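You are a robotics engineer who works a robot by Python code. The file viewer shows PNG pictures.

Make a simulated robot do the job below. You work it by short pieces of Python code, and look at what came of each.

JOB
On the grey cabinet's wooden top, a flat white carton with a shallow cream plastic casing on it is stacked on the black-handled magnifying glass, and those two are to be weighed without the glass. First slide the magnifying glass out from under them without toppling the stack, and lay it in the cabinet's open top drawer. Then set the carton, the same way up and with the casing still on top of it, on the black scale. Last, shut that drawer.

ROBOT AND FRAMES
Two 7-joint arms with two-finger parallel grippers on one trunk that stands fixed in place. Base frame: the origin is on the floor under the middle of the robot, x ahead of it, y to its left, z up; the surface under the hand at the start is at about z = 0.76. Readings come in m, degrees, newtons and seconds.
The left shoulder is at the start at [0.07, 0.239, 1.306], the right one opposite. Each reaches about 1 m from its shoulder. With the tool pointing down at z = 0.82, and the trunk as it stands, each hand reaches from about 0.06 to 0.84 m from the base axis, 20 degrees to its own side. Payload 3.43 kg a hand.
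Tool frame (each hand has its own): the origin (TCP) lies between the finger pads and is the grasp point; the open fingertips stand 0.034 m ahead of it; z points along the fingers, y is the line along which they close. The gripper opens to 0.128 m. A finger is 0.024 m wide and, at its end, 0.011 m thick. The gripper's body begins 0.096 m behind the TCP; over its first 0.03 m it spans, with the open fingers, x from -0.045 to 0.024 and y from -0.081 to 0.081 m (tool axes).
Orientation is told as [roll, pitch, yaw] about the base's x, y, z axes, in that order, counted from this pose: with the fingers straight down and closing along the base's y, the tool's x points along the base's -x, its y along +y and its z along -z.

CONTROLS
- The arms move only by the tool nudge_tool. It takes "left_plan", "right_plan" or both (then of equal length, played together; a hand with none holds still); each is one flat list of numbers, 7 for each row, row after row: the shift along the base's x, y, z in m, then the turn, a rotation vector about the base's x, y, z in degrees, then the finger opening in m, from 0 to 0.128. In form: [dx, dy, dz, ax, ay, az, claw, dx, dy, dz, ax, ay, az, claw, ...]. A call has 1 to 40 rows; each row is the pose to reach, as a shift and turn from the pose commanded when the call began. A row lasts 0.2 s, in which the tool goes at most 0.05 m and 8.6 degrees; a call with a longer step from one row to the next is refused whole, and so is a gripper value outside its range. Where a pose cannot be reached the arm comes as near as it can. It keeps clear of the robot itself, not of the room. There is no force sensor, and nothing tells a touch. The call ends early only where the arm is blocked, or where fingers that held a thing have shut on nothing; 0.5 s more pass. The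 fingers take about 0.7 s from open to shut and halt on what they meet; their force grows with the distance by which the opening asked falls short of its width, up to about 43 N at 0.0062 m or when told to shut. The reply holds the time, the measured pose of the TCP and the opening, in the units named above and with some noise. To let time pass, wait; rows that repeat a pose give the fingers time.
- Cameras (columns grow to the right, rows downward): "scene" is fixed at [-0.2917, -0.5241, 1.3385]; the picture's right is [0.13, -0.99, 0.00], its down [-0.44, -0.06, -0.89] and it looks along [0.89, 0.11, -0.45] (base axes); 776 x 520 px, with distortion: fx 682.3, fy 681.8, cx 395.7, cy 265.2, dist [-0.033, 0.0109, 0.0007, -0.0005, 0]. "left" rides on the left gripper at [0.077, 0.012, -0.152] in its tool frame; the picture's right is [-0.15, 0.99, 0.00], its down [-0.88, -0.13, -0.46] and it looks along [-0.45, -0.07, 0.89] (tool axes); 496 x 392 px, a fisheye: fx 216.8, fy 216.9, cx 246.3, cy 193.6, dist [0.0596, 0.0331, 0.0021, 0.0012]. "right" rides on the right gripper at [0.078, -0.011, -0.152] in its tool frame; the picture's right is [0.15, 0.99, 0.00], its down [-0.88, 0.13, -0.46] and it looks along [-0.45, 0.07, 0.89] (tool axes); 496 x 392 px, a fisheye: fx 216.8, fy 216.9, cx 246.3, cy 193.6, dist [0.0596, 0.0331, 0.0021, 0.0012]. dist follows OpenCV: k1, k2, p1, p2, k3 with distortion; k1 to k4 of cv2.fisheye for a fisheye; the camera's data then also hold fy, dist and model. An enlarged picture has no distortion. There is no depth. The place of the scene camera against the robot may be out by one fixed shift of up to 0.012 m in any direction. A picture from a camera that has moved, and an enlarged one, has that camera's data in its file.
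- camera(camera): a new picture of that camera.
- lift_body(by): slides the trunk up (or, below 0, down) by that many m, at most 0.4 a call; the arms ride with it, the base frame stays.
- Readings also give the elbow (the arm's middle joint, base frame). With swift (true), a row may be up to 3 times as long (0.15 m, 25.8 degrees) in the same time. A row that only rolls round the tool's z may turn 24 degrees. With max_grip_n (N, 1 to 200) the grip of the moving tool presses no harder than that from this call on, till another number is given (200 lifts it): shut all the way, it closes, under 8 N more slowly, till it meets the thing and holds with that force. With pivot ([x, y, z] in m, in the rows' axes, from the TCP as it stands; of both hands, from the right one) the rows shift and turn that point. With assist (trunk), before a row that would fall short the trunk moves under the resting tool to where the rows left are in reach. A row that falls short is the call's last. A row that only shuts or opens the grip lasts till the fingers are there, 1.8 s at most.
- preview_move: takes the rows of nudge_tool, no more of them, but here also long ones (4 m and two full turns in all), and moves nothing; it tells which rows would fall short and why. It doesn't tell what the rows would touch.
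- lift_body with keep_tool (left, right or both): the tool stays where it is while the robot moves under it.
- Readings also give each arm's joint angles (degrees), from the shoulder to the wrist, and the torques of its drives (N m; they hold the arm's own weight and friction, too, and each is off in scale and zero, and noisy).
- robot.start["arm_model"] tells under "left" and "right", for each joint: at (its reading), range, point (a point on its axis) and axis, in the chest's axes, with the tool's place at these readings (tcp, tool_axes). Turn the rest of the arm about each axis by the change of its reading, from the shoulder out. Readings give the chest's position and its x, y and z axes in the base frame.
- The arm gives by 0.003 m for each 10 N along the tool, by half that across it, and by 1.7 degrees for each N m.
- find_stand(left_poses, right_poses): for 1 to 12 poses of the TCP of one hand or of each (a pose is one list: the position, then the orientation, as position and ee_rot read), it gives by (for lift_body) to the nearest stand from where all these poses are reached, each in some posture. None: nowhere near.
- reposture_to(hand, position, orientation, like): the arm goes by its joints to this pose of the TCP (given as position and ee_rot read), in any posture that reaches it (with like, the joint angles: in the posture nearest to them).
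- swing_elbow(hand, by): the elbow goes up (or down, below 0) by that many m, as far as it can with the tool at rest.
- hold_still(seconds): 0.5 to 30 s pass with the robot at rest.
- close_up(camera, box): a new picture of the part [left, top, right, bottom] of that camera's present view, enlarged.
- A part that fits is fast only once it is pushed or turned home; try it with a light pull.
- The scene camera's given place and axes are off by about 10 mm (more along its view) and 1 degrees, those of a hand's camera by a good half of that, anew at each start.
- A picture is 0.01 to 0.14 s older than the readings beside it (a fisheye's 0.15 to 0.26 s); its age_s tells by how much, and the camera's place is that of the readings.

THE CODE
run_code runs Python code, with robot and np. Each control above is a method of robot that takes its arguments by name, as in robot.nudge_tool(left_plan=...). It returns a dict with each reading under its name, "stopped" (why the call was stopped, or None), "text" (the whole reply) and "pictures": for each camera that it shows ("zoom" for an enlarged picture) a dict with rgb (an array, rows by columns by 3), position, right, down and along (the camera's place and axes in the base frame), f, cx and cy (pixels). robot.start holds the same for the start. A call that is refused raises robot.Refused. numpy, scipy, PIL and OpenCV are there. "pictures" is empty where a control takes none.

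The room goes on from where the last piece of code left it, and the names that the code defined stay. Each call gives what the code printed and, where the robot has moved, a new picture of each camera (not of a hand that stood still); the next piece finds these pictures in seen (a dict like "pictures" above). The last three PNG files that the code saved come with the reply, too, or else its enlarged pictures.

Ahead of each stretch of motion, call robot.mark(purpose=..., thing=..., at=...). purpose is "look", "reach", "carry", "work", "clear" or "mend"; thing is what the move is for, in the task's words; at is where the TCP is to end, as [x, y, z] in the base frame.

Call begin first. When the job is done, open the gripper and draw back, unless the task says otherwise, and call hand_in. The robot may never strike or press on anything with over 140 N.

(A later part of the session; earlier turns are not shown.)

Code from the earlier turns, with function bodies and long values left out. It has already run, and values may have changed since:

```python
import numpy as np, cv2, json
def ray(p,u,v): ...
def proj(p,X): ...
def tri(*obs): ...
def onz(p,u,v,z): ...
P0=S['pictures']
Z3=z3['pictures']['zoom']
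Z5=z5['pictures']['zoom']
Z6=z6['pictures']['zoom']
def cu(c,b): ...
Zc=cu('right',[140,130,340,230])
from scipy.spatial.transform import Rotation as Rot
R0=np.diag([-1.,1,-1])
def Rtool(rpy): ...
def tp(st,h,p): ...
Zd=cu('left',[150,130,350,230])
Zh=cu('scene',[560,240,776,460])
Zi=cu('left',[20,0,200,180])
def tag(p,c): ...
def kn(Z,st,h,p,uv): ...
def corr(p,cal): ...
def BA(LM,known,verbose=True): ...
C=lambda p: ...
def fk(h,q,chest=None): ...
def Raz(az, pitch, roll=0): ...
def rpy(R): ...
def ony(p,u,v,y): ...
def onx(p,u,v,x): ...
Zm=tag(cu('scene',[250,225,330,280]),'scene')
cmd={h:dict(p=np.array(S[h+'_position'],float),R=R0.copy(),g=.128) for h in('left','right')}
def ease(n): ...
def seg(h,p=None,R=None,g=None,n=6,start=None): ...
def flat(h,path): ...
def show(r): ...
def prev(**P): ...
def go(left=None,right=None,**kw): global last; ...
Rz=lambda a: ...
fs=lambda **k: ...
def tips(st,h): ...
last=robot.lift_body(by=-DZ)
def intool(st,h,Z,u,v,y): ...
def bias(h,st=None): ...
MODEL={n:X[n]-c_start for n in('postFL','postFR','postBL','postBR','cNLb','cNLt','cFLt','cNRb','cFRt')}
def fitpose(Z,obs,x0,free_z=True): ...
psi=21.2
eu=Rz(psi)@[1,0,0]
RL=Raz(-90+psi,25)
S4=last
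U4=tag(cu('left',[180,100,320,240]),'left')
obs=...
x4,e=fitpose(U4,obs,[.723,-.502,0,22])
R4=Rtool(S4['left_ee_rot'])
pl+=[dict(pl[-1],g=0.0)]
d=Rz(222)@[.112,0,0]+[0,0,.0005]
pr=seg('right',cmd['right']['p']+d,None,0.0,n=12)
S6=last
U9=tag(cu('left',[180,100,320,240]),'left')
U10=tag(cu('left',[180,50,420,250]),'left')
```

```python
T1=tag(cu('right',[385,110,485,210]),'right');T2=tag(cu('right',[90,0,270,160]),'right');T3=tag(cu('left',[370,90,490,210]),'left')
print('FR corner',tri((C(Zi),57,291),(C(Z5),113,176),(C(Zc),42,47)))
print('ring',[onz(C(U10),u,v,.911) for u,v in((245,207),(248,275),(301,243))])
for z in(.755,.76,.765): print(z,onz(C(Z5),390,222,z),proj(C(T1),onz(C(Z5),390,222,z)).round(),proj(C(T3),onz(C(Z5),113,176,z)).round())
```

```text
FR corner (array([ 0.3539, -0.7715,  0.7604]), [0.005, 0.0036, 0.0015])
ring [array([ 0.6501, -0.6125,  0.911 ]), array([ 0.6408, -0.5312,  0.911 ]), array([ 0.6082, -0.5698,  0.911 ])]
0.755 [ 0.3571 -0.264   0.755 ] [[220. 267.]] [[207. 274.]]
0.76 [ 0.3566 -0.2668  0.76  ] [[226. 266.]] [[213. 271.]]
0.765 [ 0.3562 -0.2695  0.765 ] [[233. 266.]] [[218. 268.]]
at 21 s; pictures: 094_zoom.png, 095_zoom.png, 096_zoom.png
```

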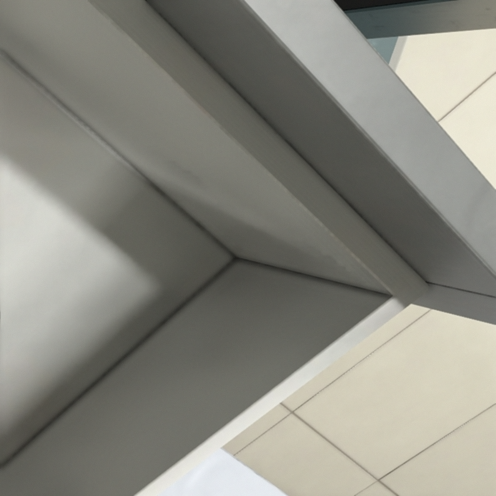

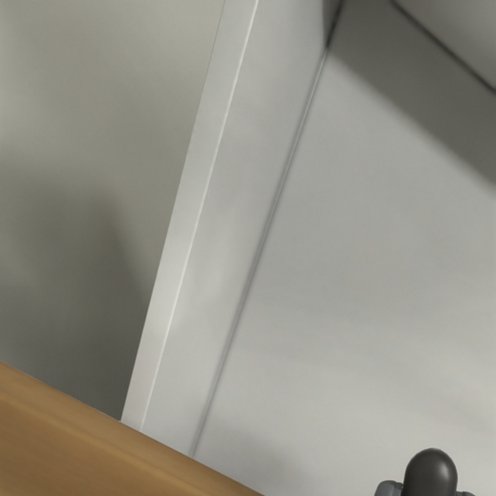

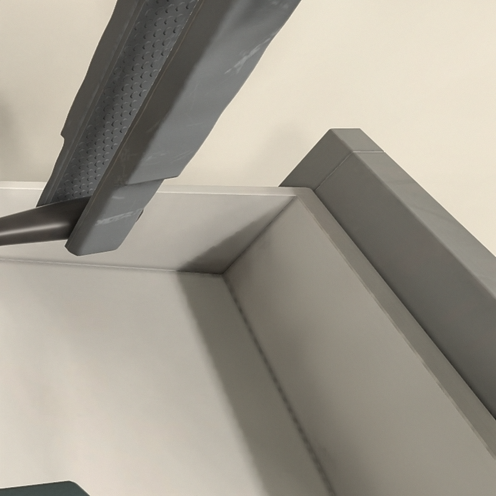

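```python
print('FL',tri((C(T1),237,258),(C(Z5),390,222)),'FR',tri((C(T3),223,274),(C(Z5),113,176),(C(Zc),42,47),(C(Zi),57,291)))
for z in(.755,.76,.765,.77):
    print(z,'right edge y',[onz(C(Z),u,v,z)[1] for Z,u,v in((T2,194,450),(T2,290,160),(T3,100,266),(T3,223,274),(Zi,165,436),(Zh,381,213),(Zh,437,375),(Z5,113,176))],'left',[onz(C(Z),u,v,z)[1] for Z,u,v in((T1,237,258),(T1,3,465),(Z5,390,222))])
from scipy.interpolate import PchipInterpolator
def spline(h,way,ts,n,start=None):
    # way: list of (p,R,g) at times ts (0..1]; smooth, monotone path through them
    c=start or cmd[h];P=[np.r_[c['p'],0,0,0,c['g']]]
    for p,R,g in way: P.append(np.r_[p,Rot.from_matrix(R@c['R'].T).as_rotvec(),g])
    f=PchipInterpolator(np.r_[-.2,0,ts,1.2],np.array([P[0]]+P+[P[-1]]))
    return [dict(p=v[:3],R=Rot.from_rotvec(v[3:6]).as_matrix()@c['R'],g=float(v[6])) for v in f(np.arange(1,n+1)/n)]
bR=bias('right');print(bR)
way=[(np.array([.49,-.61,.944])-bR,Rz(31)@R0,0),(np.array([.435,-.59,.925])-bR,Rz(43)@R0,0),(np.array([.432,-.58,.815])-bR,Rz(45)@R0,0)]
pr=spline('right',way,[.27,.52,1],13)
for w in pr: print(w['p'].round(3),(w['p']+w['R']@[-.104,0,.036]+[.043,0,0]).round(3))
prev(right=pr)
```

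```text
FL (array([ 0.3542, -0.2727,  0.7676]), [0.0022, 0.0022]) FR (array([ 0.3534, -0.7702,  0.7615]), [0.0024, 0.0044, 0.0024, 0.0043])
0.755 right edge y [np.float64(-0.7755), np.float64(-0.7754), np.float64(-0.7771), np.float64(-0.777), np.float64(-0.7875), np.float64(-0.7772), np.float64(-0.7784), np.float64(-0.7753)] left [np.float64(-0.2603), np.float64(-0.261), np.float64(-0.264)]
0.76 right edge y [np.float64(-0.7736), np.float64(-0.7735), np.float64(-0.7703), np.float64(-0.7702), np.float64(-0.7804), np.float64(-0.775), np.float64(-0.7761), np.float64(-0.7734)] left [np.float64(-0.2661), np.float64(-0.2668), np.float64(-0.2668)]
0.765 right edge y [np.float64(-0.7717), np.float64(-0.7716), np.float64(-0.7636), np.float64(-0.7634), np.float64(-0.7734), np.float64(-0.7727), np.float64(-0.7739), np.float64(-0.7714)] left [np.float64(-0.2719), np.float64(-0.2726), np.float64(-0.2695)]
0.77 right edge y [np.float64(-0.7698), np.float64(-0.7697), np.float64(-0.7568), np.float64(-0.7567), np.float64(-0.7663), np.float64(-0.7705), np.float64(-0.7716), np.float64(-0.7695)] left [np.float64(-0.2777), np.float64(-0.2784), np.float64(-0.2723)]
[-6.77795465e-05  1.34262791e-03  1.60000000e-03]
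[ 0.537 -0.617  0.935] [ 0.675 -0.576  0.899]
[ 0.519 -0.615  0.939] [ 0.656 -0.569  0.903]
[ 0.499 -0.613  0.942] [ 0.633 -0.562  0.906]
[ 0.481 -0.609  0.942] [ 0.612 -0.553  0.906]
[ 0.459 -0.602  0.937] [ 0.585 -0.539  0.901]
[ 0.441 -0.595  0.93 ] [ 0.562 -0.526  0.894]
[ 0.435 -0.591  0.921] [ 0.554 -0.52   0.885]
[ 0.434 -0.588  0.905] [ 0.552 -0.516  0.869]
[ 0.433 -0.586  0.883] [ 0.551 -0.513  0.847]
[ 0.433 -0.584  0.859] [ 0.55  -0.511  0.823]
[ 0.432 -0.583  0.836] [ 0.549 -0.509  0.8  ]
[ 0.432 -0.582  0.82 ] [ 0.549 -0.508  0.784]
[ 0.432 -0.581  0.813] [ 0.549 -0.508  0.777]
every row is in reach
at 21 s; pictures: scene
```

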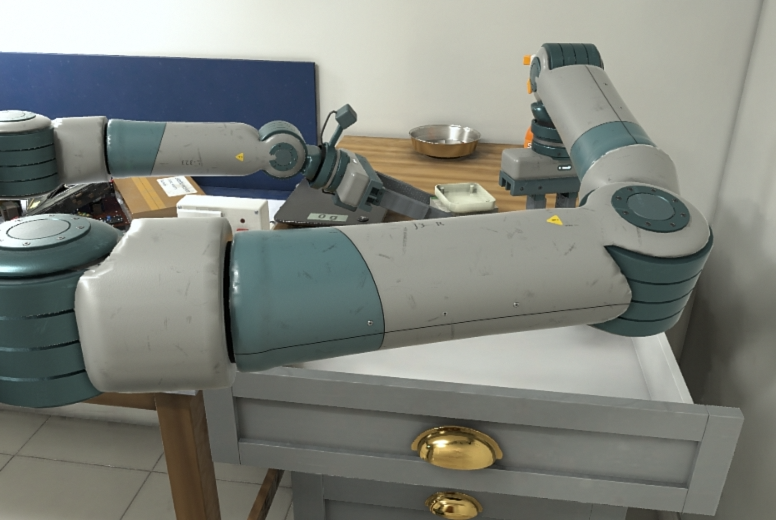

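```python
way=[(np.array([.49,-.61,.944])-bR,Rz(31)@R0,0),(np.array([.435,-.59,.925])-bR,Rz(43)@R0,0),(np.array([.432,-.58,.81])-bR,Rz(45)@R0,0),(np.array([.432,-.58,.7985])-bR,Rz(45)@R0,0)]
pr=spline('right',way,[.22,.43,.8,1],16)
robot.mark(purpose='carry',thing='magnifying glass into the open top drawer',at=[.432,-.58,.798])
r=go(right=pr)
S7=last
T4=tag(cu('right',[165,110,305,250]),'right');T5=tag(cu('left',[330,150,470,290]),'left');T6=tag(cu('scene',[400,290,600,420]),'scene')
```

```text
stopped None t 25.8 chest [0.003, -0.004, 1.0843]
left [0.6967, -0.4398, 0.9354] [-0.2, 64.6, 110.9] 0.0686 | cmd [ 0.6988 -0.4402  0.9331] [  0.   65.  111.2] | q [86.4, -20.0, -92.6, 48.0, -90.1, 21.9, -1.9] tq [30.37, 0.87, 8.86, 1.37, -0.45, -1.4, -0.46] elbow [0.464, 0.061, 1.0606]
right [0.43, -0.5802, 0.7982] [0.0, 0.0, 44.8] 0.0239 | cmd [ 0.4321 -0.5813  0.7969] [ 0.  0. 45.] | q [71.8, 89.8, -79.3, 111.2, 86.8, -82.9, -23.2] tq [9.44, 8.89, 11.89, -0.77, -0.02, 0.13, -0.1] elbow [0.1042, -0.6674, 1.0795]
at 26 s; pictures: scene, right, 100_zoom.png, 101_zoom.png, 102_zoom.png
```

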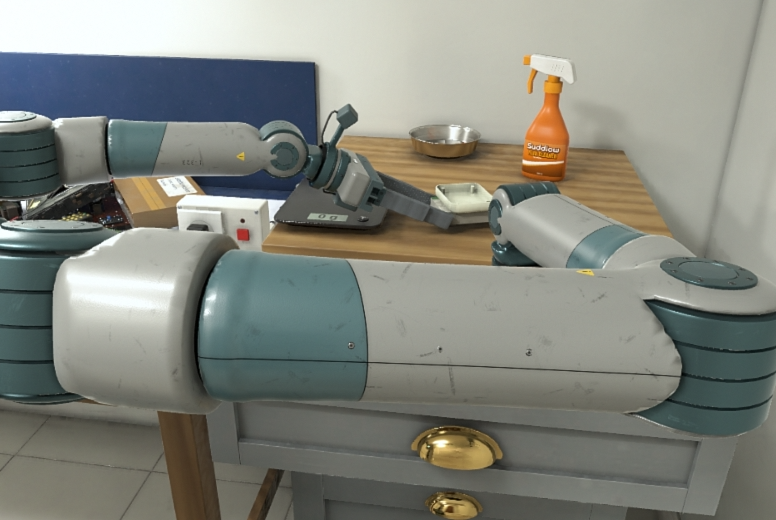

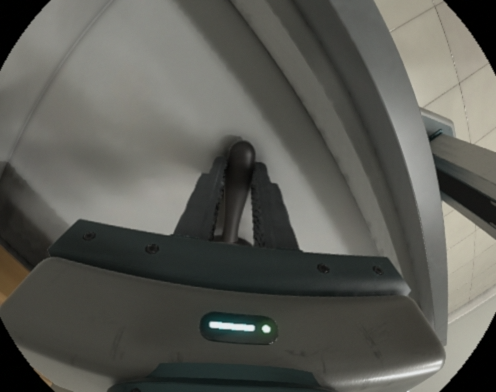

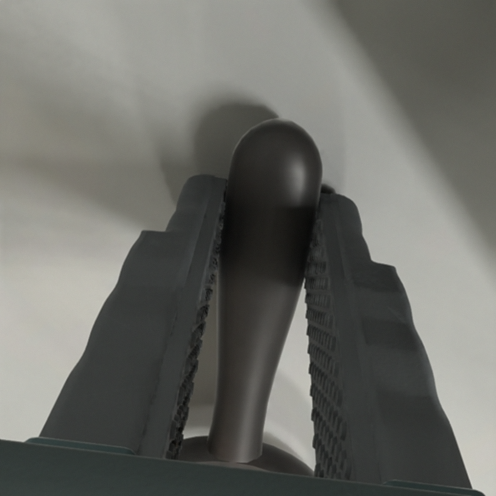

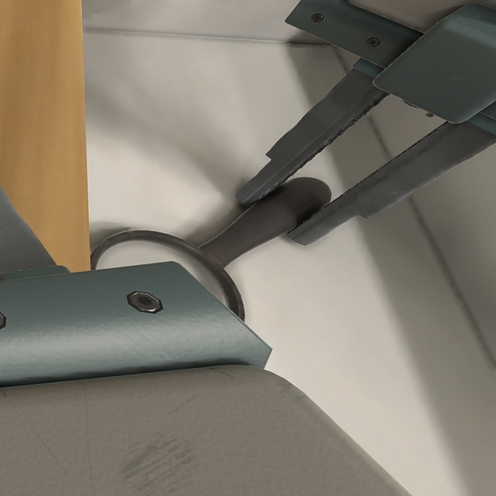

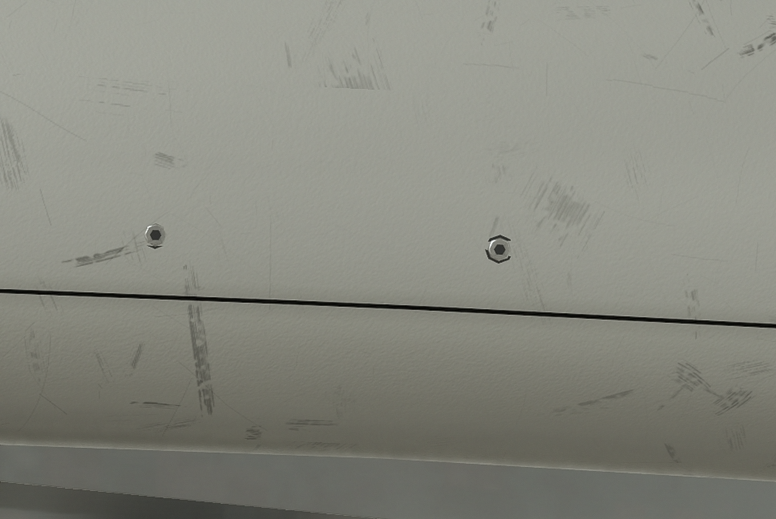

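```python
print('flange L,R,top',onx(C(Z6),137,305,.325),onx(C(Z6),606,352,.325),onx(C(Z6),360,186,.325))
print('dome lip',[onx(C(Z6),385,411,x) for x in(.295,.30,.305)])
print('dome front from right cam',[onz(C(Zc),303,17,z) for z in(.77,.78,.79)])
print('rail bottom',onx(C(Z6),400,147,.319),'lower rail top',onx(C(Z6),700,420,.319))
sc=C(P0['scene'])
print('lower drawer left edge',[ony(sc,u,v,-.2227) for u,v in((291,474),(296,518))],'lower handle',ony(sc,453,505,-.5205),[ (x,onx(sc,424,503,x),onx(sc,483,509,x)) for x in(.6,.62)])
print('carcass',ony(C(Zm),286,356,-.2227),onz(C(Zm),286,356,.85),'top underside',onx(C(Zm),135,341,.592))
print('socket',tri((C(Zd),181,270),(C(Z3),25,270)))
Ry=lambda a:Rot.from_euler('y',a,degrees=True).as_matrix()
def pushpose(x,tau,z=.782):
    R=Ry(-tau)@R0;return np.array([x,-.5205,z])-R@[-.012,0,.034],R
bR=bias('right')
p0,Rp0=pushpose(.275,12)
a=[dict(cmd['right'],g=.05)]
a+=spline('right',[(np.array([.425,-.575,.89])-bR,Rz(40)@R0,.05),(np.array([.37,-.555,.94])-bR,Rz(25)@R0,.04),(np.array([.275,-.53,.92])-bR,Rz(8)@Ry(-5)@R0,.03),(p0-bR,Rp0,.016)],[.25,.45,.68,1],17,start=a[-1])
for w in a: print((w['p']+w['R']@[0,0,.034]).round(3),end=' ')
p1,Rp1=pushpose(.585,28)
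b=seg('right',p1-bR,Rp1,.016,n=15,start=a[-1])
prev(right=a+b)
```

```text
flange L,R,top [ 0.325  -0.4671  0.7725] [ 0.325  -0.5728  0.7729] [ 0.325  -0.5156  0.8128]
dome lip [array([ 0.295 , -0.5246,  0.7766]), array([ 0.3   , -0.5246,  0.772 ]), array([ 0.305 , -0.5247,  0.7674])]
dome front from right cam [array([ 0.2901, -0.5256,  0.77  ]), array([ 0.2905, -0.5263,  0.78  ]), array([ 0.2908, -0.527 ,  0.79  ])]
rail bottom [ 0.319  -0.5237  0.8294] lower rail top [ 0.319  -0.5945  0.7615]
lower drawer left edge [array([ 0.6172, -0.2227,  0.4252]), array([ 0.6281, -0.2227,  0.3031])] lower handle [ 0.1984 -0.5205  0.8199] [(0.6, array([ 0.6   , -0.4684,  0.4079]), array([ 0.6   , -0.5724,  0.4089])), (0.62, array([ 0.62  , -0.4672,  0.3874]), array([ 0.62  , -0.5735,  0.3884]))]
carcass [ 0.6324 -0.2227  0.8473] [ 0.6271 -0.2244  0.85  ] top underside [ 0.592  -0.2111  0.8686]
socket (array([ 0.8003, -0.132 ,  0.8591]), [0.0003, 0.0003])
[ 0.432 -0.581  0.763] [ 0.432 -0.581  0.773] [ 0.431 -0.58   0.796] [ 0.43  -0.579  0.825] [ 0.428 -0.577  0.85 ] [ 0.422 -0.573  0.869] [ 0.406 -0.568  0.888] [ 0.385 -0.56   0.902] [ 0.365 -0.554  0.904] [ 0.337 -0.546  0.902] [ 0.308 -0.539  0.896] [ 0.286 -0.533  0.889] [ 0.278 -0.53   0.88 ] [ 0.273 -0.527  0.86 ] [ 0.27  -0.525  0.834] [ 0.267 -0.523  0.807] [ 0.266 -0.522  0.787] [ 0.265 -0.522  0.778] every row is in reach
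at 26 s; pictures: scene
```

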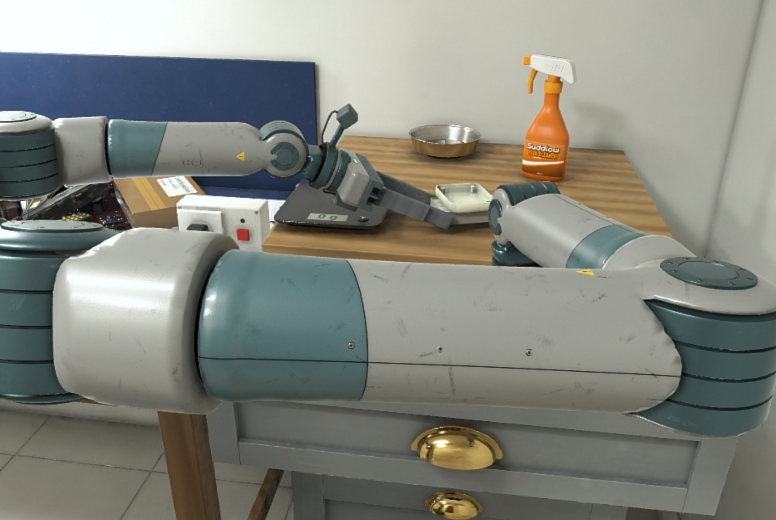

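```python
U11=tag(cu('left',[180,100,320,240]),'left');T7=tag(cu('scene',[380,165,510,245]),'scene')
obs={'postFL':(354,166),'postFR':(324,64),'postBL':(106,209),'postBR':(110,104),'cNLt':(366,254),'cNLb':(364,303),'cFLt':(119,295),'cFLb':(138,340)}
x6,e=fitpose(U9,obs,[.723,-.502,0,22]);print(x6,e)
R6=Rtool(S6['left_ee_rot'])
cb=R6.T@(x6[:3]+[0,0,.9117]-S6['left_position']);print('carton bottom centre in tool',cb)
bL=bias('left');print(bL)
RS=Raz(-90,25)
def Lpose(c,R): return np.array(c)-R@cb-bL
p0,Rp0=pushpose(.283,15,.787)
a=[dict(cmd['right'],g=.05)]
a+=spline('right',[(np.array([.425,-.575,.89])-bR,Rz(40)@R0,.055),(np.array([.37,-.555,.945])-bR,Rz(22)@R0,.08),(np.array([.27,-.53,.925])-bR,Rz(4)@Ry(-7)@R0,.115),(p0-bR,Rp0,.128)],[.25,.45,.7,1],18,start=a[-1])
Rm=Raz(-90+psi-3,25);Rn=Raz(-86,25)
l=[dict(cmd['left']) for _ in range(3)]
l+=spline('left',[(Lpose([.726,-.488,.940],Rm),Rm,0),(Lpose([.759,-.32,.946],Rn),Rn,0),(Lpose([.763,-.296,.928],RS),RS,0)],[.25,.75,1],16)
prev(left=l,right=a)
p1,Rp1=pushpose(.63,38,.787)
b=seg('right',p1-bR,Rp1,.128,n=15,start=a[-1])
l2=seg('left',l[-1]['p']-[0,0,.012],n=3,start=l[-1]);l2+=seg('left',l2[-1]['p']+[-.03,.08,.06],n=12,start=l2[-1])
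prev(left=l+l2,right=a+b)
print(np.abs(U11['rgb'].astype(int)-U9['rgb']).mean())
```

```text
[ 7.21600e-01 -5.02200e-01 -7.00000e-04  2.17091e+01] [-1.   0.1 -0.5  0.1  0.9  0.8  1.3  0.2  0.1 -0.3  2.1 -0.7 -1.2  0.2
 -1.5 -0.4]
carton bottom centre in tool [ 0.00703155 -0.00150953  0.07290383]
[-0.00210435  0.00038011  0.00233772]
every row is in reach
every row is in reach
8.392654678286506
at 26 s; pictures: scene, 106_zoom.png, 107_zoom.png
```

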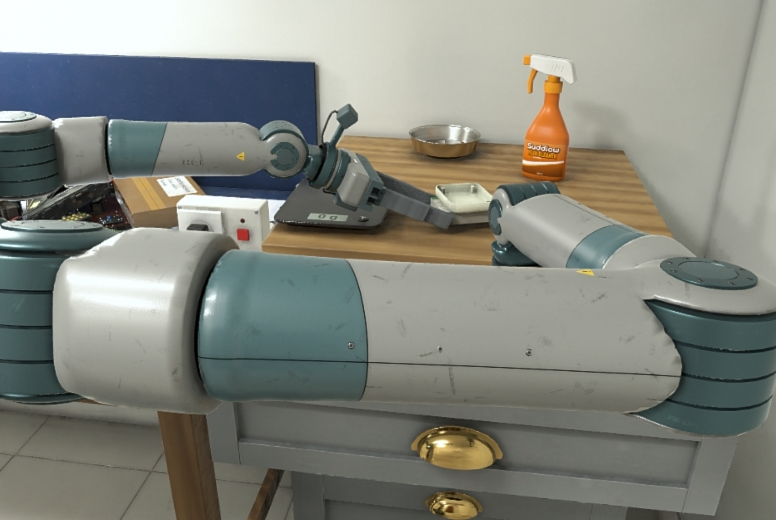

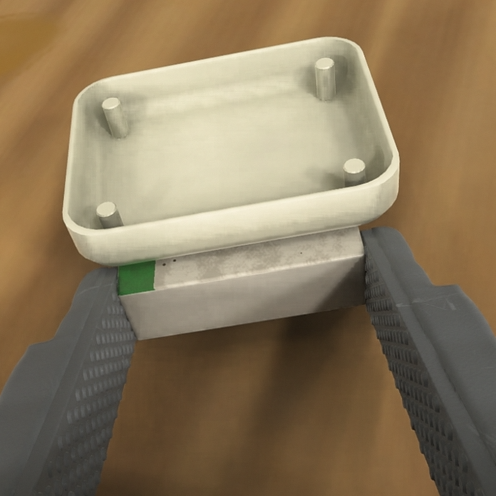

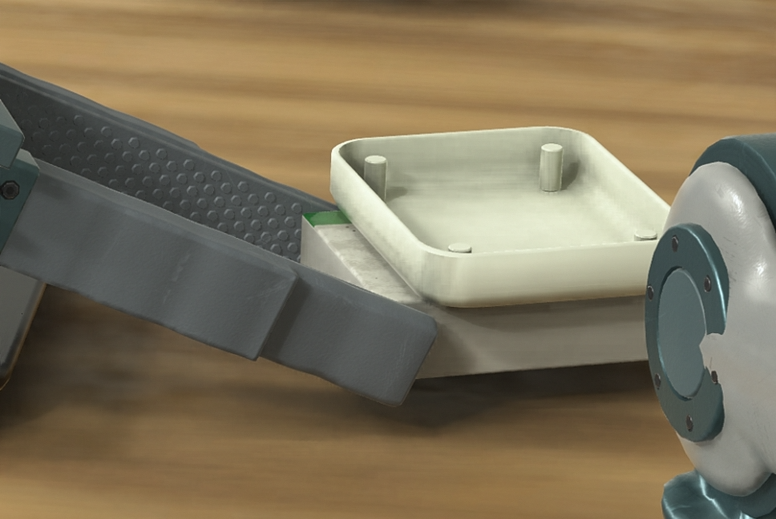

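```python
robot.mark(purpose='clear',thing='magnifying glass (let go in the drawer)',at=[.37,-.555,.945])
a1=[dict(cmd['right'],g=.05)]
a1+=spline('right',[(np.array([.425,-.575,.89])-bR,Rz(40)@R0,.055),(np.array([.37,-.555,.945])-bR,Rz(22)@R0,.08)],[.55,1],8,start=a1[-1])
r=go(right=a1)
if not r['stopped']:
    G1=tag(robot.camera(camera='right')['pictures']['right'],'right')
    l=spline('left',[(Lpose([.726,-.488,.940],Rm),Rm,0),(Lpose([.759,-.32,.946],Rn),Rn,0),(Lpose([.763,-.296,.928],RS),RS,0)],[.25,.75,1],16)
    robot.mark(purpose='carry',thing='carton with the casing onto the black scale',at=list(l[-1]['p']+bL-[0,0,.01]))
    r=go(left=l)
    S8=last
    U12=tag(cu('left',[130,60,380,260]),'left');T8=tag(cu('scene',[265,140,405,235]),'scene');T9=tag(cu('right',[150,120,350,280]),'right')
```

```text
stopped None t 28.9 chest [0.0043, -0.0037, 1.084]
left [0.6964, -0.4397, 0.9353] [0.3, 64.8, 111.7] 0.0686 | cmd [ 0.6988 -0.4402  0.9331] [  0.   65.  111.2] | q [86.9, -19.9, -93.4, 48.5, -90.3, 21.2, -0.3] tq [31.44, 1.49, 7.43, 0.85, -0.67, -1.61, -0.44] elbow [0.4611, 0.0635, 1.0632]
right [0.3725, -0.5533, 0.946] [0.2, 0.1, 22.2] 0.0805 | cmd [ 0.3721 -0.5561  0.9437] [ 0.  0. 22.] | q [87.1, 94.9, -70.2, 120.6, 99.1, -104.4, 4.7] tq [5.69, 1.6, 10.38, -1.93, -0.06, 0.03, -0.14] elbow [0.0635, -0.6666, 1.0955]
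stopped None t 32.6 chest [0.0044, -0.003, 1.0829]
left [0.7601, -0.226, 0.9534] [0.2, 65.1, 90.0] 0.0686 | cmd [ 0.7636 -0.2273  0.9501] [ 0. 65. 90.] | q [79.3, -1.6, -66.6, 45.5, -61.8, 56.7, -60.0] tq [35.33, 1.13, 7.11, 4.41, 0.23, -0.87, -0.46] elbow [0.4917, 0.1979, 1.0185]
right [0.3723, -0.5537, 0.9465] [0.4, 0.1, 22.2] 0.0805 | cmd [ 0.3721 -0.5561  0.9437] [ 0.  0. 22.] | q [87.1, 95.0, -70.1, 120.5, 99.1, -104.4, 4.5] tq [6.15, 1.6, 9.82, -2.04, 0.04, -0.06, -0.05] elbow [0.0645, -0.6671, 1.0951]
at 33 s; pictures: scene, right, left, 114_zoom.png, 115_zoom.png, 116_zoom.png
```

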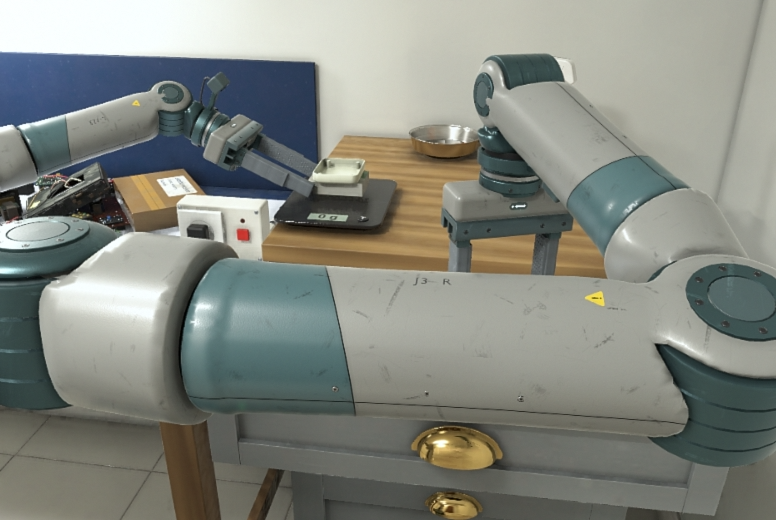

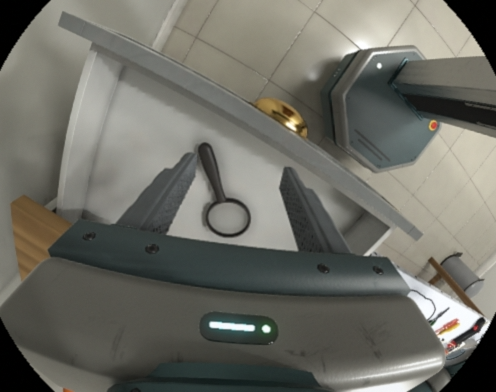

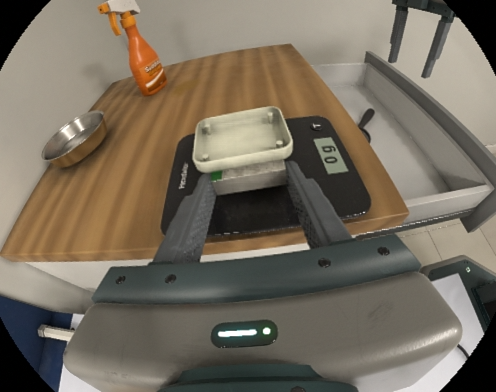

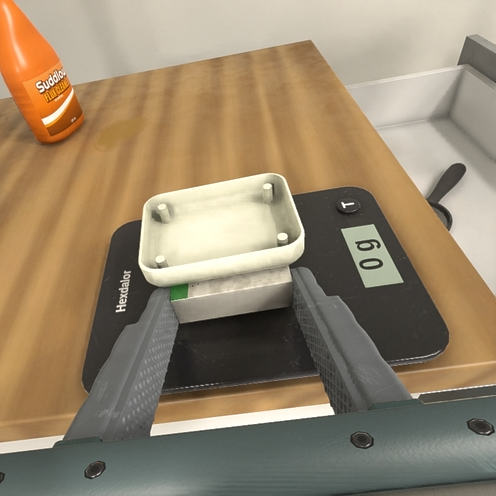

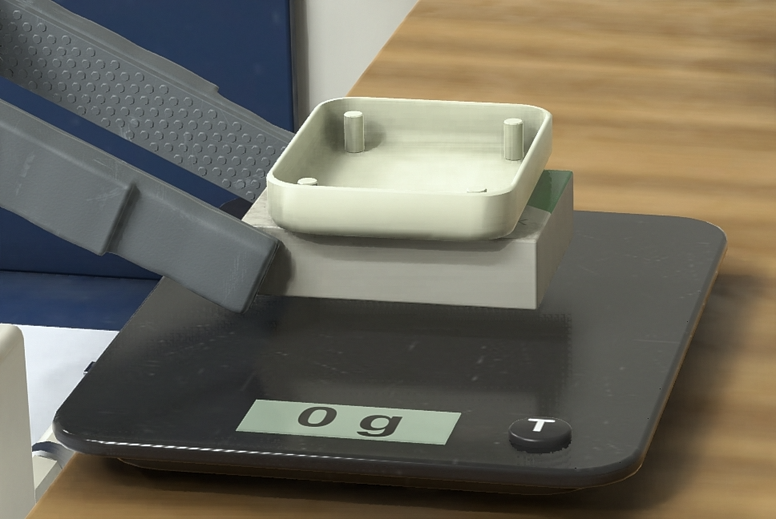

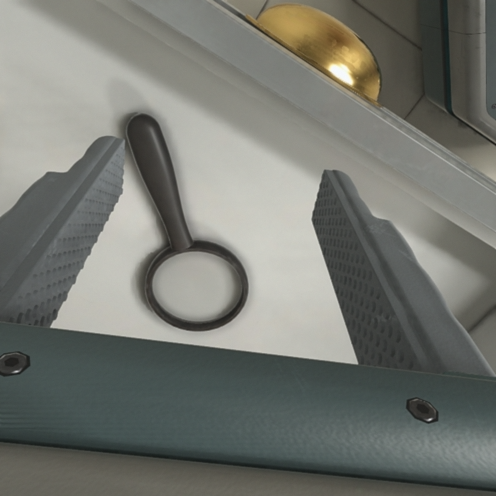

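```python
low=tp(S8,'left',[-.012,0,.034]);print(low,onx(C(T8),537,309,.728),onx(C(T8),260,294,.728),onx(C(T8),240,313,.717))
RS2=Raz(-90,26.3);k=np.array([-.012,0,.034])
tgt=cmd['left']['p']+RS@k+[0,0,.9163-low[2]]-RS2@k
robot.mark(purpose='carry',thing='carton with the casing onto the black scale',at=list(tgt+bias('left')))
r=go(left=seg('left',tgt,RS2,0.0,n=5))
T10=tag(cu('scene',[265,140,405,235]),'scene')
```

```text
[ 0.75998132 -0.25178688  0.92820034] [ 0.728  -0.338   0.9294] [ 0.728  -0.254   0.9287] [ 0.717  -0.2506  0.9266]
stopped None t 34.7 chest [0.0028, -0.001, 1.0837]
left [0.7612, -0.2271, 0.9434] [0.0, 63.9, 89.9] 0.0686 | cmd [ 0.7636 -0.2279  0.9388] [ 0.  63.7 90. ] | q [79.3, -2.1, -67.3, 44.7, -62.3, 57.0, -60.2] tq [31.19, 0.53, 5.23, 3.74, -0.38, -0.5, -0.48] elbow [0.4928, 0.1926, 1.0162]
right [0.3722, -0.5539, 0.9447] [0.3, 0.1, 22.2] 0.0805 | cmd [ 0.3721 -0.5561  0.9437] [ 0.  0. 22.] | q [87.1, 95.0, -70.2, 120.4, 99.1, -104.4, 4.4] tq [5.99, 0.44, 9.76, -2.32, 0.01, -0.06, 0.01] elbow [0.0645, -0.6671, 1.0951]
at 35 s; pictures: scene, left, 119_zoom.png
```

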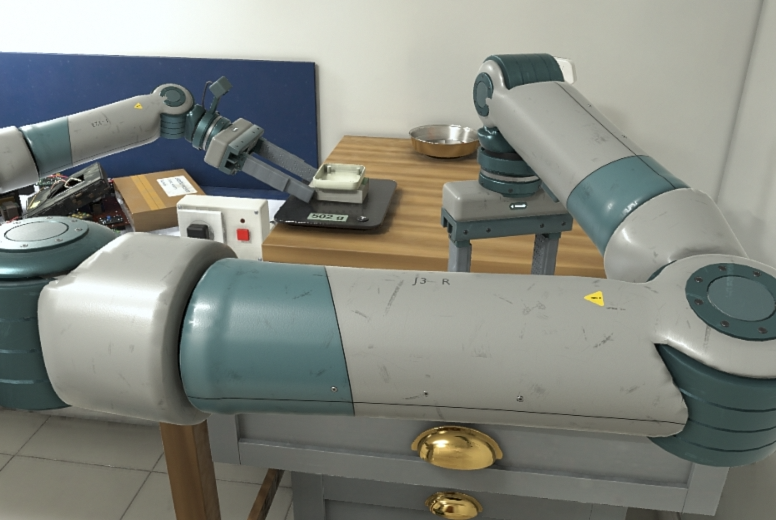

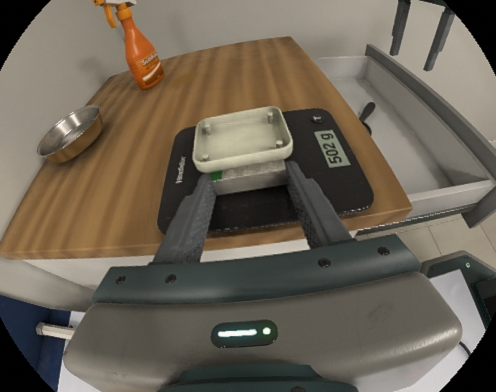

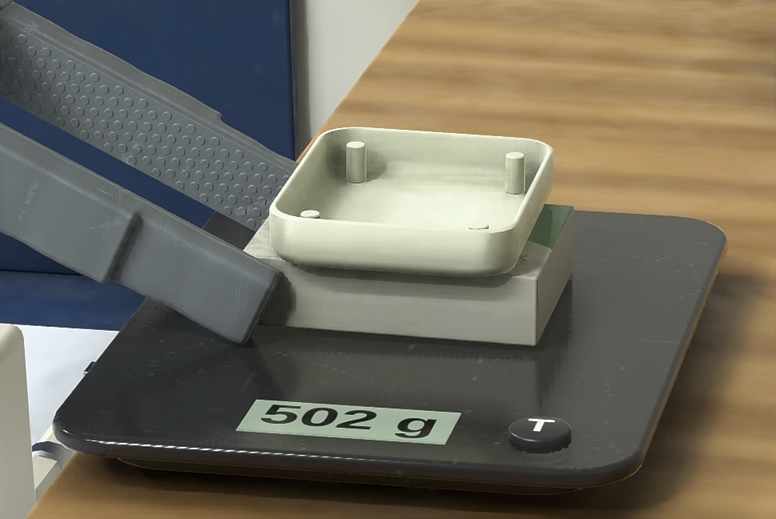

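```python
robot.mark(purpose='clear',thing='carton (let go on the scale)',at=[.745,-.16,.995])
l=[dict(p=cmd['left']['p']+[0,0,.0012],R=RS2,g=.074),dict(p=cmd['left']['p']+[0,0,.0012],R=RS2,g=.09)]
l+=seg('left',l[-1]['p']+[0,.03,.018],RS2,.10,n=4,start=l[-1])
bR=bias('right')
p0,Rp0=pushpose(.285,15,.787)
a=[dict(cmd['right']) for _ in range(2)]
a+=spline('right',[(np.array([.27,-.53,.928])-bR,Rz(4)@Ry(-7)@R0,.115),(p0-bR,Rp0,.128)],[.45,1],10)
l=l[:2]+spline('left',[(l[1]['p']+[0,.03,.018],RS2,.10),(l[1]['p']+[-.02,.075,.055],RS2,.11)],[.45,1],10,start=l[1])
for w in a: print(max((w['p']+w['R']@[-.012,s*(w['g']/2+.011),.034])[0] for s in(1,-1)).round(3),(w['p']+w['R']@[0,0,.034])[2].round(3),end=' | ')
pv=robot.preview_move(left_plan=flat('left',l),right_plan=flat('right',a))['text'];print(pv)
if 'every row' in pv:
    r=go(l,a)
    S9=last
    T11=tag(cu('scene',[265,140,405,235]),'scene');T12=tag(cu('left',[150,60,380,260]),'left')
```

```text
0.402 0.91 | 0.402 0.91 | 0.389 0.909 | 0.358 0.906 | 0.322 0.902 | 0.296 0.896 | 0.29 0.888 | 0.288 0.868 | 0.286 0.841 | 0.286 0.813 | 0.285 0.792 | 0.285 0.783 | every row is in reach
stopped None t 38.5 chest [0.0026, -0.0019, 1.0858]
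left [0.7402, -0.1525, 0.997] [0.3, 63.5, 90.3] 0.1104 | cmd [ 0.7436 -0.1529  0.995 ] [-0.  63.7 90. ] | q [81.4, 10.1, -68.0, 62.0, -62.1, 56.9, -50.5] tq [33.41, 1.89, 9.01, 3.62, 0.22, -0.79, -0.5] elbow [0.4954, 0.2835, 1.0315]
right [0.2641, -0.52, 0.8164] [0.2, -14.9, 0.1] 0.126 | cmd [ 0.2645 -0.5227  0.8157] [ -0. -15.   0.] | q [92.5, 120.6, -100.0, 144.0, 76.6, -72.7, 24.7] tq [-3.32, -1.46, 7.95, -0.22, -0.1, 0.28, -0.1] elbow [-0.1195, -0.6243, 1.073]
at 38 s; pictures: scene, right, left, 123_zoom.png, 124_zoom.png
```

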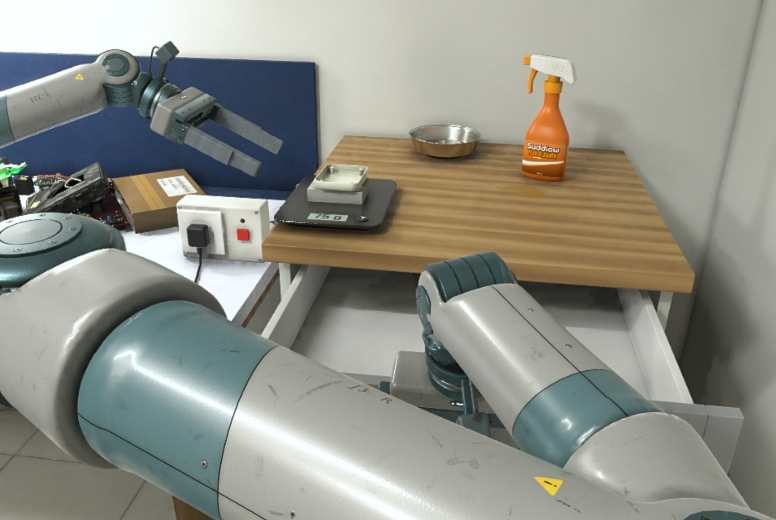

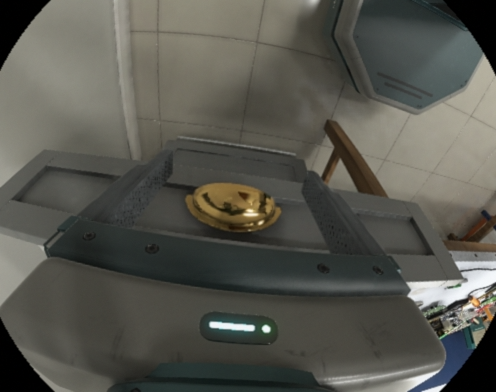

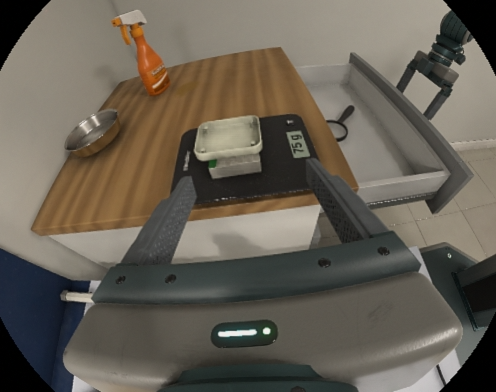

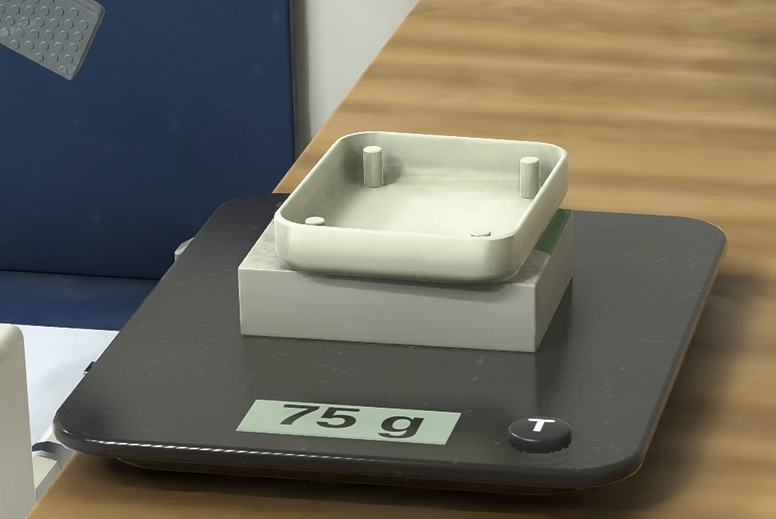

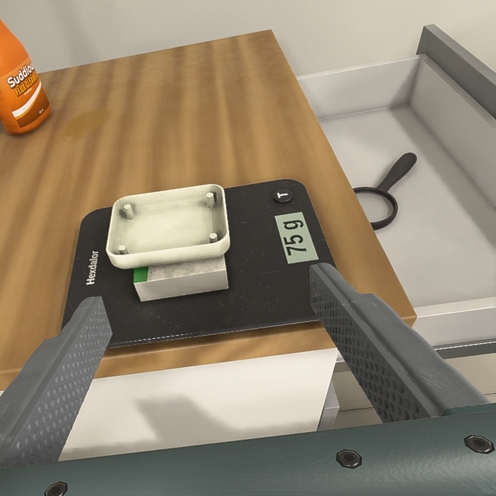

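```python
print('carcass front edge',[ony(C(T12),u,v,-.2235) for u,v in((336,349),(318,432))])
Q1=tag(cu('left',[290,170,400,280]),'left');Q2=tag(cu('right',[150,110,330,250]),'right');Q3=tag(cu('left',[385,60,485,230]),'left')
```

```text
carcass front edge [array([ 0.6435, -0.2235,  0.8446]), array([ 0.6386, -0.2235,  0.6443])]
at 38 s; pictures: 126_zoom.png, 127_zoom.png, 128_zoom.png
```

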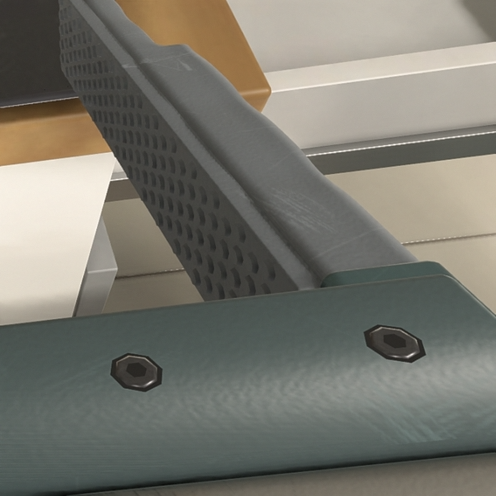

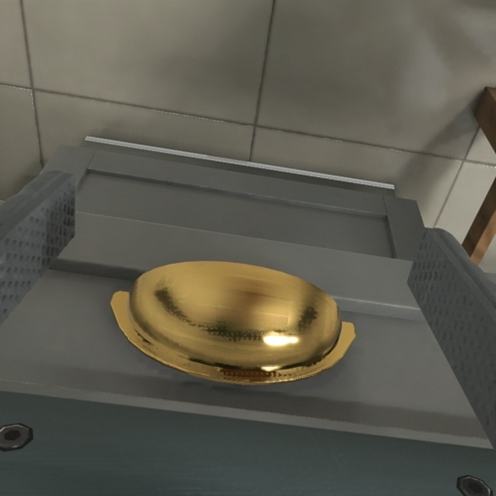

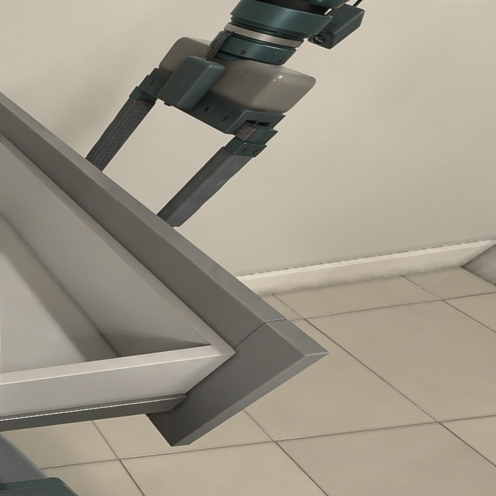

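```python
fa,fb=tri((C(Q2),113,292),(C(Z6),603,357)),tri((C(Q2),354,323),(C(Z6),138,310));print(fa,fb)
bR=bias('right')
pa,Ra=pushpose(.328,17,.787);pb,Rb=pushpose(.56,34,.787);p1,Rp1=pushpose(.610,38,.787)
b=spline('right',[(pa-bR,Ra,.128),(pb-bR,Rb,.128),(p1-bR,Rp1,.128)],[.22,.78,1],20)
pv=robot.preview_move(right_plan=flat('right',b))['text'];print(pv)
if 'every row' in pv and abs((fa[0][1]+fb[0][1])/2+.5205)<.005:
    robot.mark(purpose='work',thing='top drawer (push it shut)',at=list(p1+[.014,0,0]))
    r=go(right=b)
    S10=last
    Q4=tag(cu('left',[295,190,355,255]),'left')
```

```text
(array([ 0.3137, -0.5717,  0.7825]), [0.0009, 0.0009]) (array([ 0.3187, -0.4679,  0.777 ]), [0.0003, 0.0003])
every row is in reach
stopped None t 43.2 chest [0.0044, -0.0024, 1.0872]
left [0.7408, -0.1531, 0.9974] [0.3, 63.5, 90.3] 0.1104 | cmd [ 0.7436 -0.1529  0.995 ] [-0.  63.7 90. ] | q [81.4, 10.3, -68.0, 62.5, -62.2, 56.7, -50.2] tq [33.68, 2.48, 8.82, 3.64, 0.06, -0.85, -0.44] elbow [0.4951, 0.2831, 1.0348]
right [0.5779, -0.521, 0.8072] [0.3, -38.0, -0.2] 0.126 | cmd [ 0.58   -0.5232  0.8057] [ -0. -38.   0.] | q [88.5, 85.6, -103.4, 116.6, 56.4, -46.2, 45.2] tq [10.18, 1.84, 10.55, -0.61, -0.29, 0.64, -0.04] elbow [0.1316, -0.6659, 1.0781]
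at 43 s; pictures: scene, right, 131_zoom.png
```

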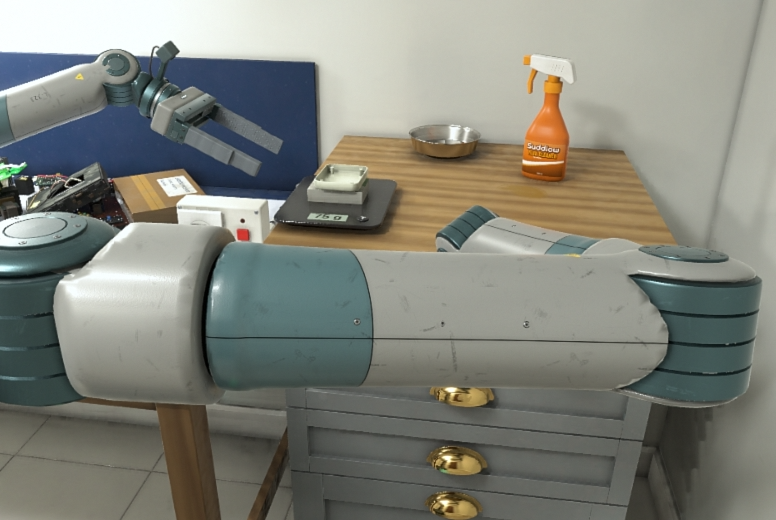

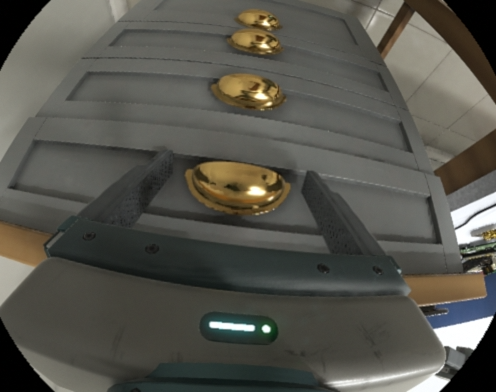

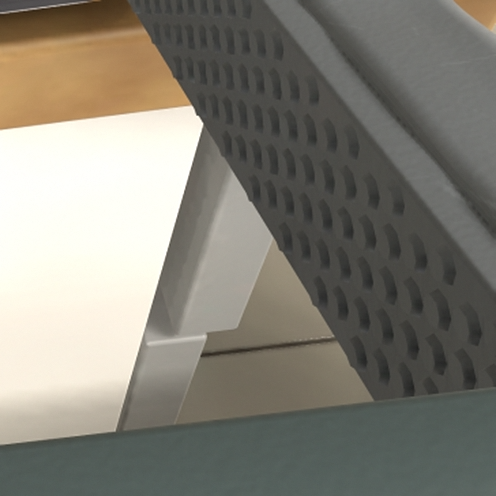

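```python
print([ony(C(Q4),u,v,-.2235) for u,v in((237,328),(206,336),(176,334),(147,343))])
```

```text
[array([ 0.6104, -0.2235,  0.7234]), array([ 0.6187, -0.2235,  0.7203]), array([ 0.6277, -0.2235,  0.7243]), array([ 0.6354, -0.2235,  0.7203])]
at 43 s; pictures: none, as the robot has not moved
```

```python
robot.mark(purpose='work',thing='top drawer (press it home)',at=list(np.array(last['right_position'])+[.0095,0,0]))
r=go(right=seg('right',cmd['right']['p']+[.011,0,0],n=4))
Q5=tag(cu('left',[295,190,355,255]),'left')
```

```text
stopped None t 44.4 chest [0.004, -0.0027, 1.0861]
left [0.7405, -0.1543, 0.9983] [0.2, 63.5, 90.2] 0.1104 | cmd [ 0.7436 -0.1529  0.995 ] [-0.  63.7 90. ] | q [81.4, 10.3, -68.0, 62.5, -62.2, 56.7, -50.3] tq [33.97, 1.37, 8.7, 3.68, 0.08, -0.76, -0.54] elbow [0.4951, 0.2831, 1.0348]
right [0.5881, -0.5222, 0.8073] [0.4, -38.0, -0.2] 0.1259 | cmd [ 0.591  -0.5232  0.8057] [ -0. -38.   0.] | q [88.4, 84.4, -103.1, 114.9, 57.3, -46.1, 44.5] tq [10.77, -1.4, 12.21, -1.65, -0.56, 1.36, -0.16] elbow [0.1431, -0.6624, 1.0778]
at 44 s; pictures: scene, right, 134_zoom.png
```

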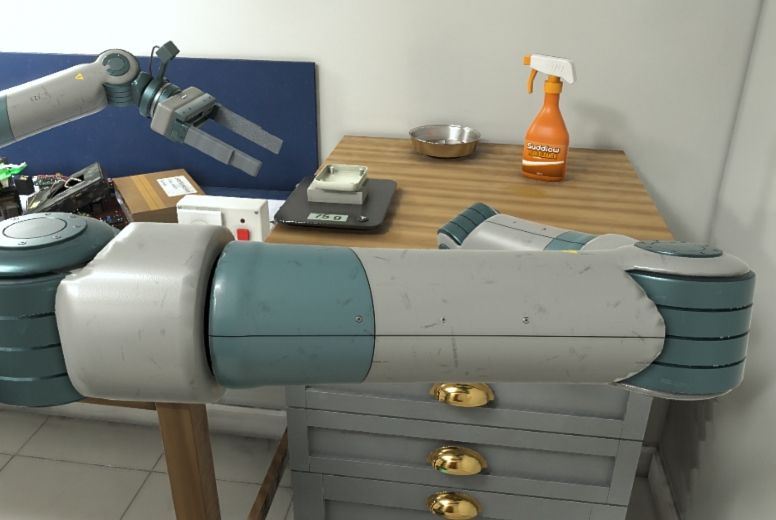

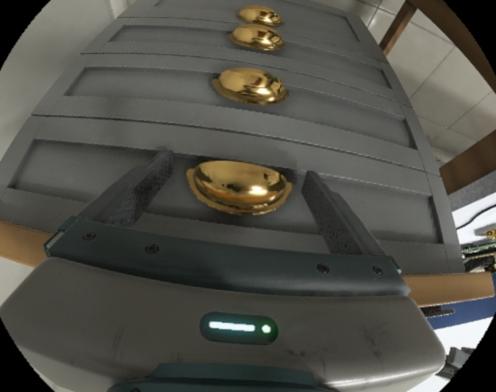

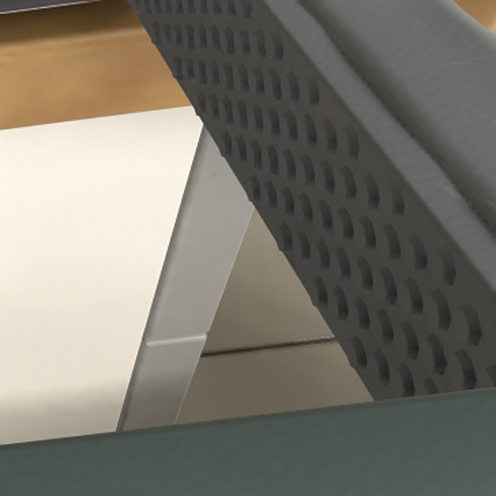

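```python
e=cmd['right']['p']+[-.11,0,.04]
robot.mark(purpose='clear',thing='top drawer',at=list(e))
r=go(right=seg('right',e,Ry(-30)@R0,.128,n=6))
Q6=tag(cu('left',[295,190,355,255]),'left');Q7=tag(cu('scene',[265,140,405,235]),'scene')
```

```text
stopped None t 46.7 chest [0.0039, -0.0015, 1.0841]
left [0.7409, -0.1541, 0.9979] [0.3, 63.5, 90.3] 0.1104 | cmd [ 0.7436 -0.1529  0.995 ] [-0.  63.7 90. ] | q [81.5, 10.2, -68.0, 62.3, -62.2, 56.8, -50.2] tq [34.02, 2.55, 8.44, 3.99, 0.0, -0.8, -0.45] elbow [0.4951, 0.2831, 1.0348]
right [0.4801, -0.5232, 0.8472] [0.2, -30.1, -0.3] 0.126 | cmd [ 0.481  -0.5232  0.8457] [  0. -30.   0.] | q [98.1, 96.6, -103.0, 127.6, 68.9, -61.2, 36.5] tq [7.01, -4.82, 10.46, -1.22, -0.14, 0.43, -0.06] elbow [0.0493, -0.6687, 1.0798]
at 47 s; pictures: scene, right, 137_zoom.png, 138_zoom.png
```

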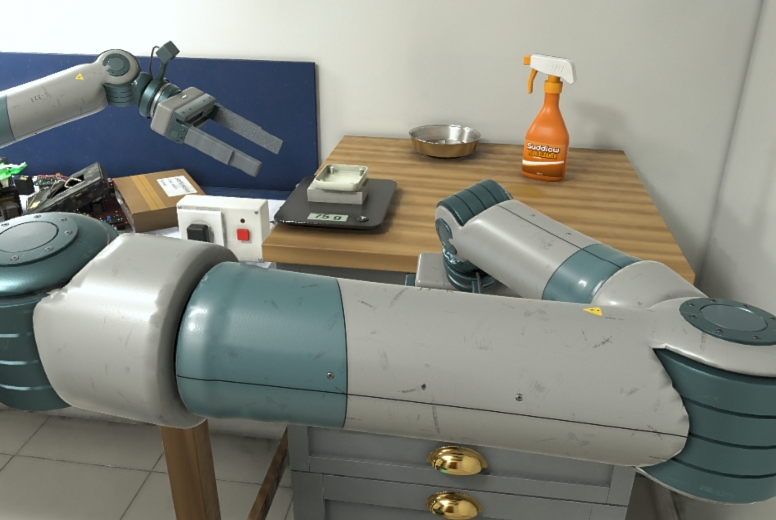

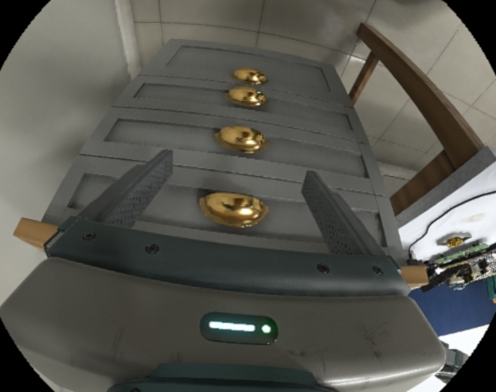

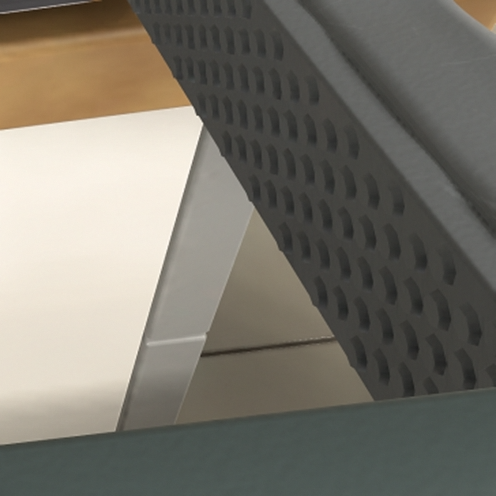

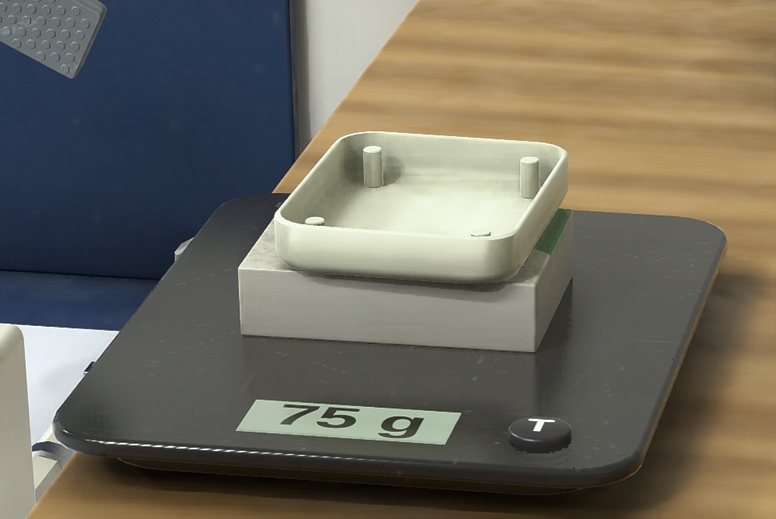

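Request:
hand_in()

```text
Handed in.
```

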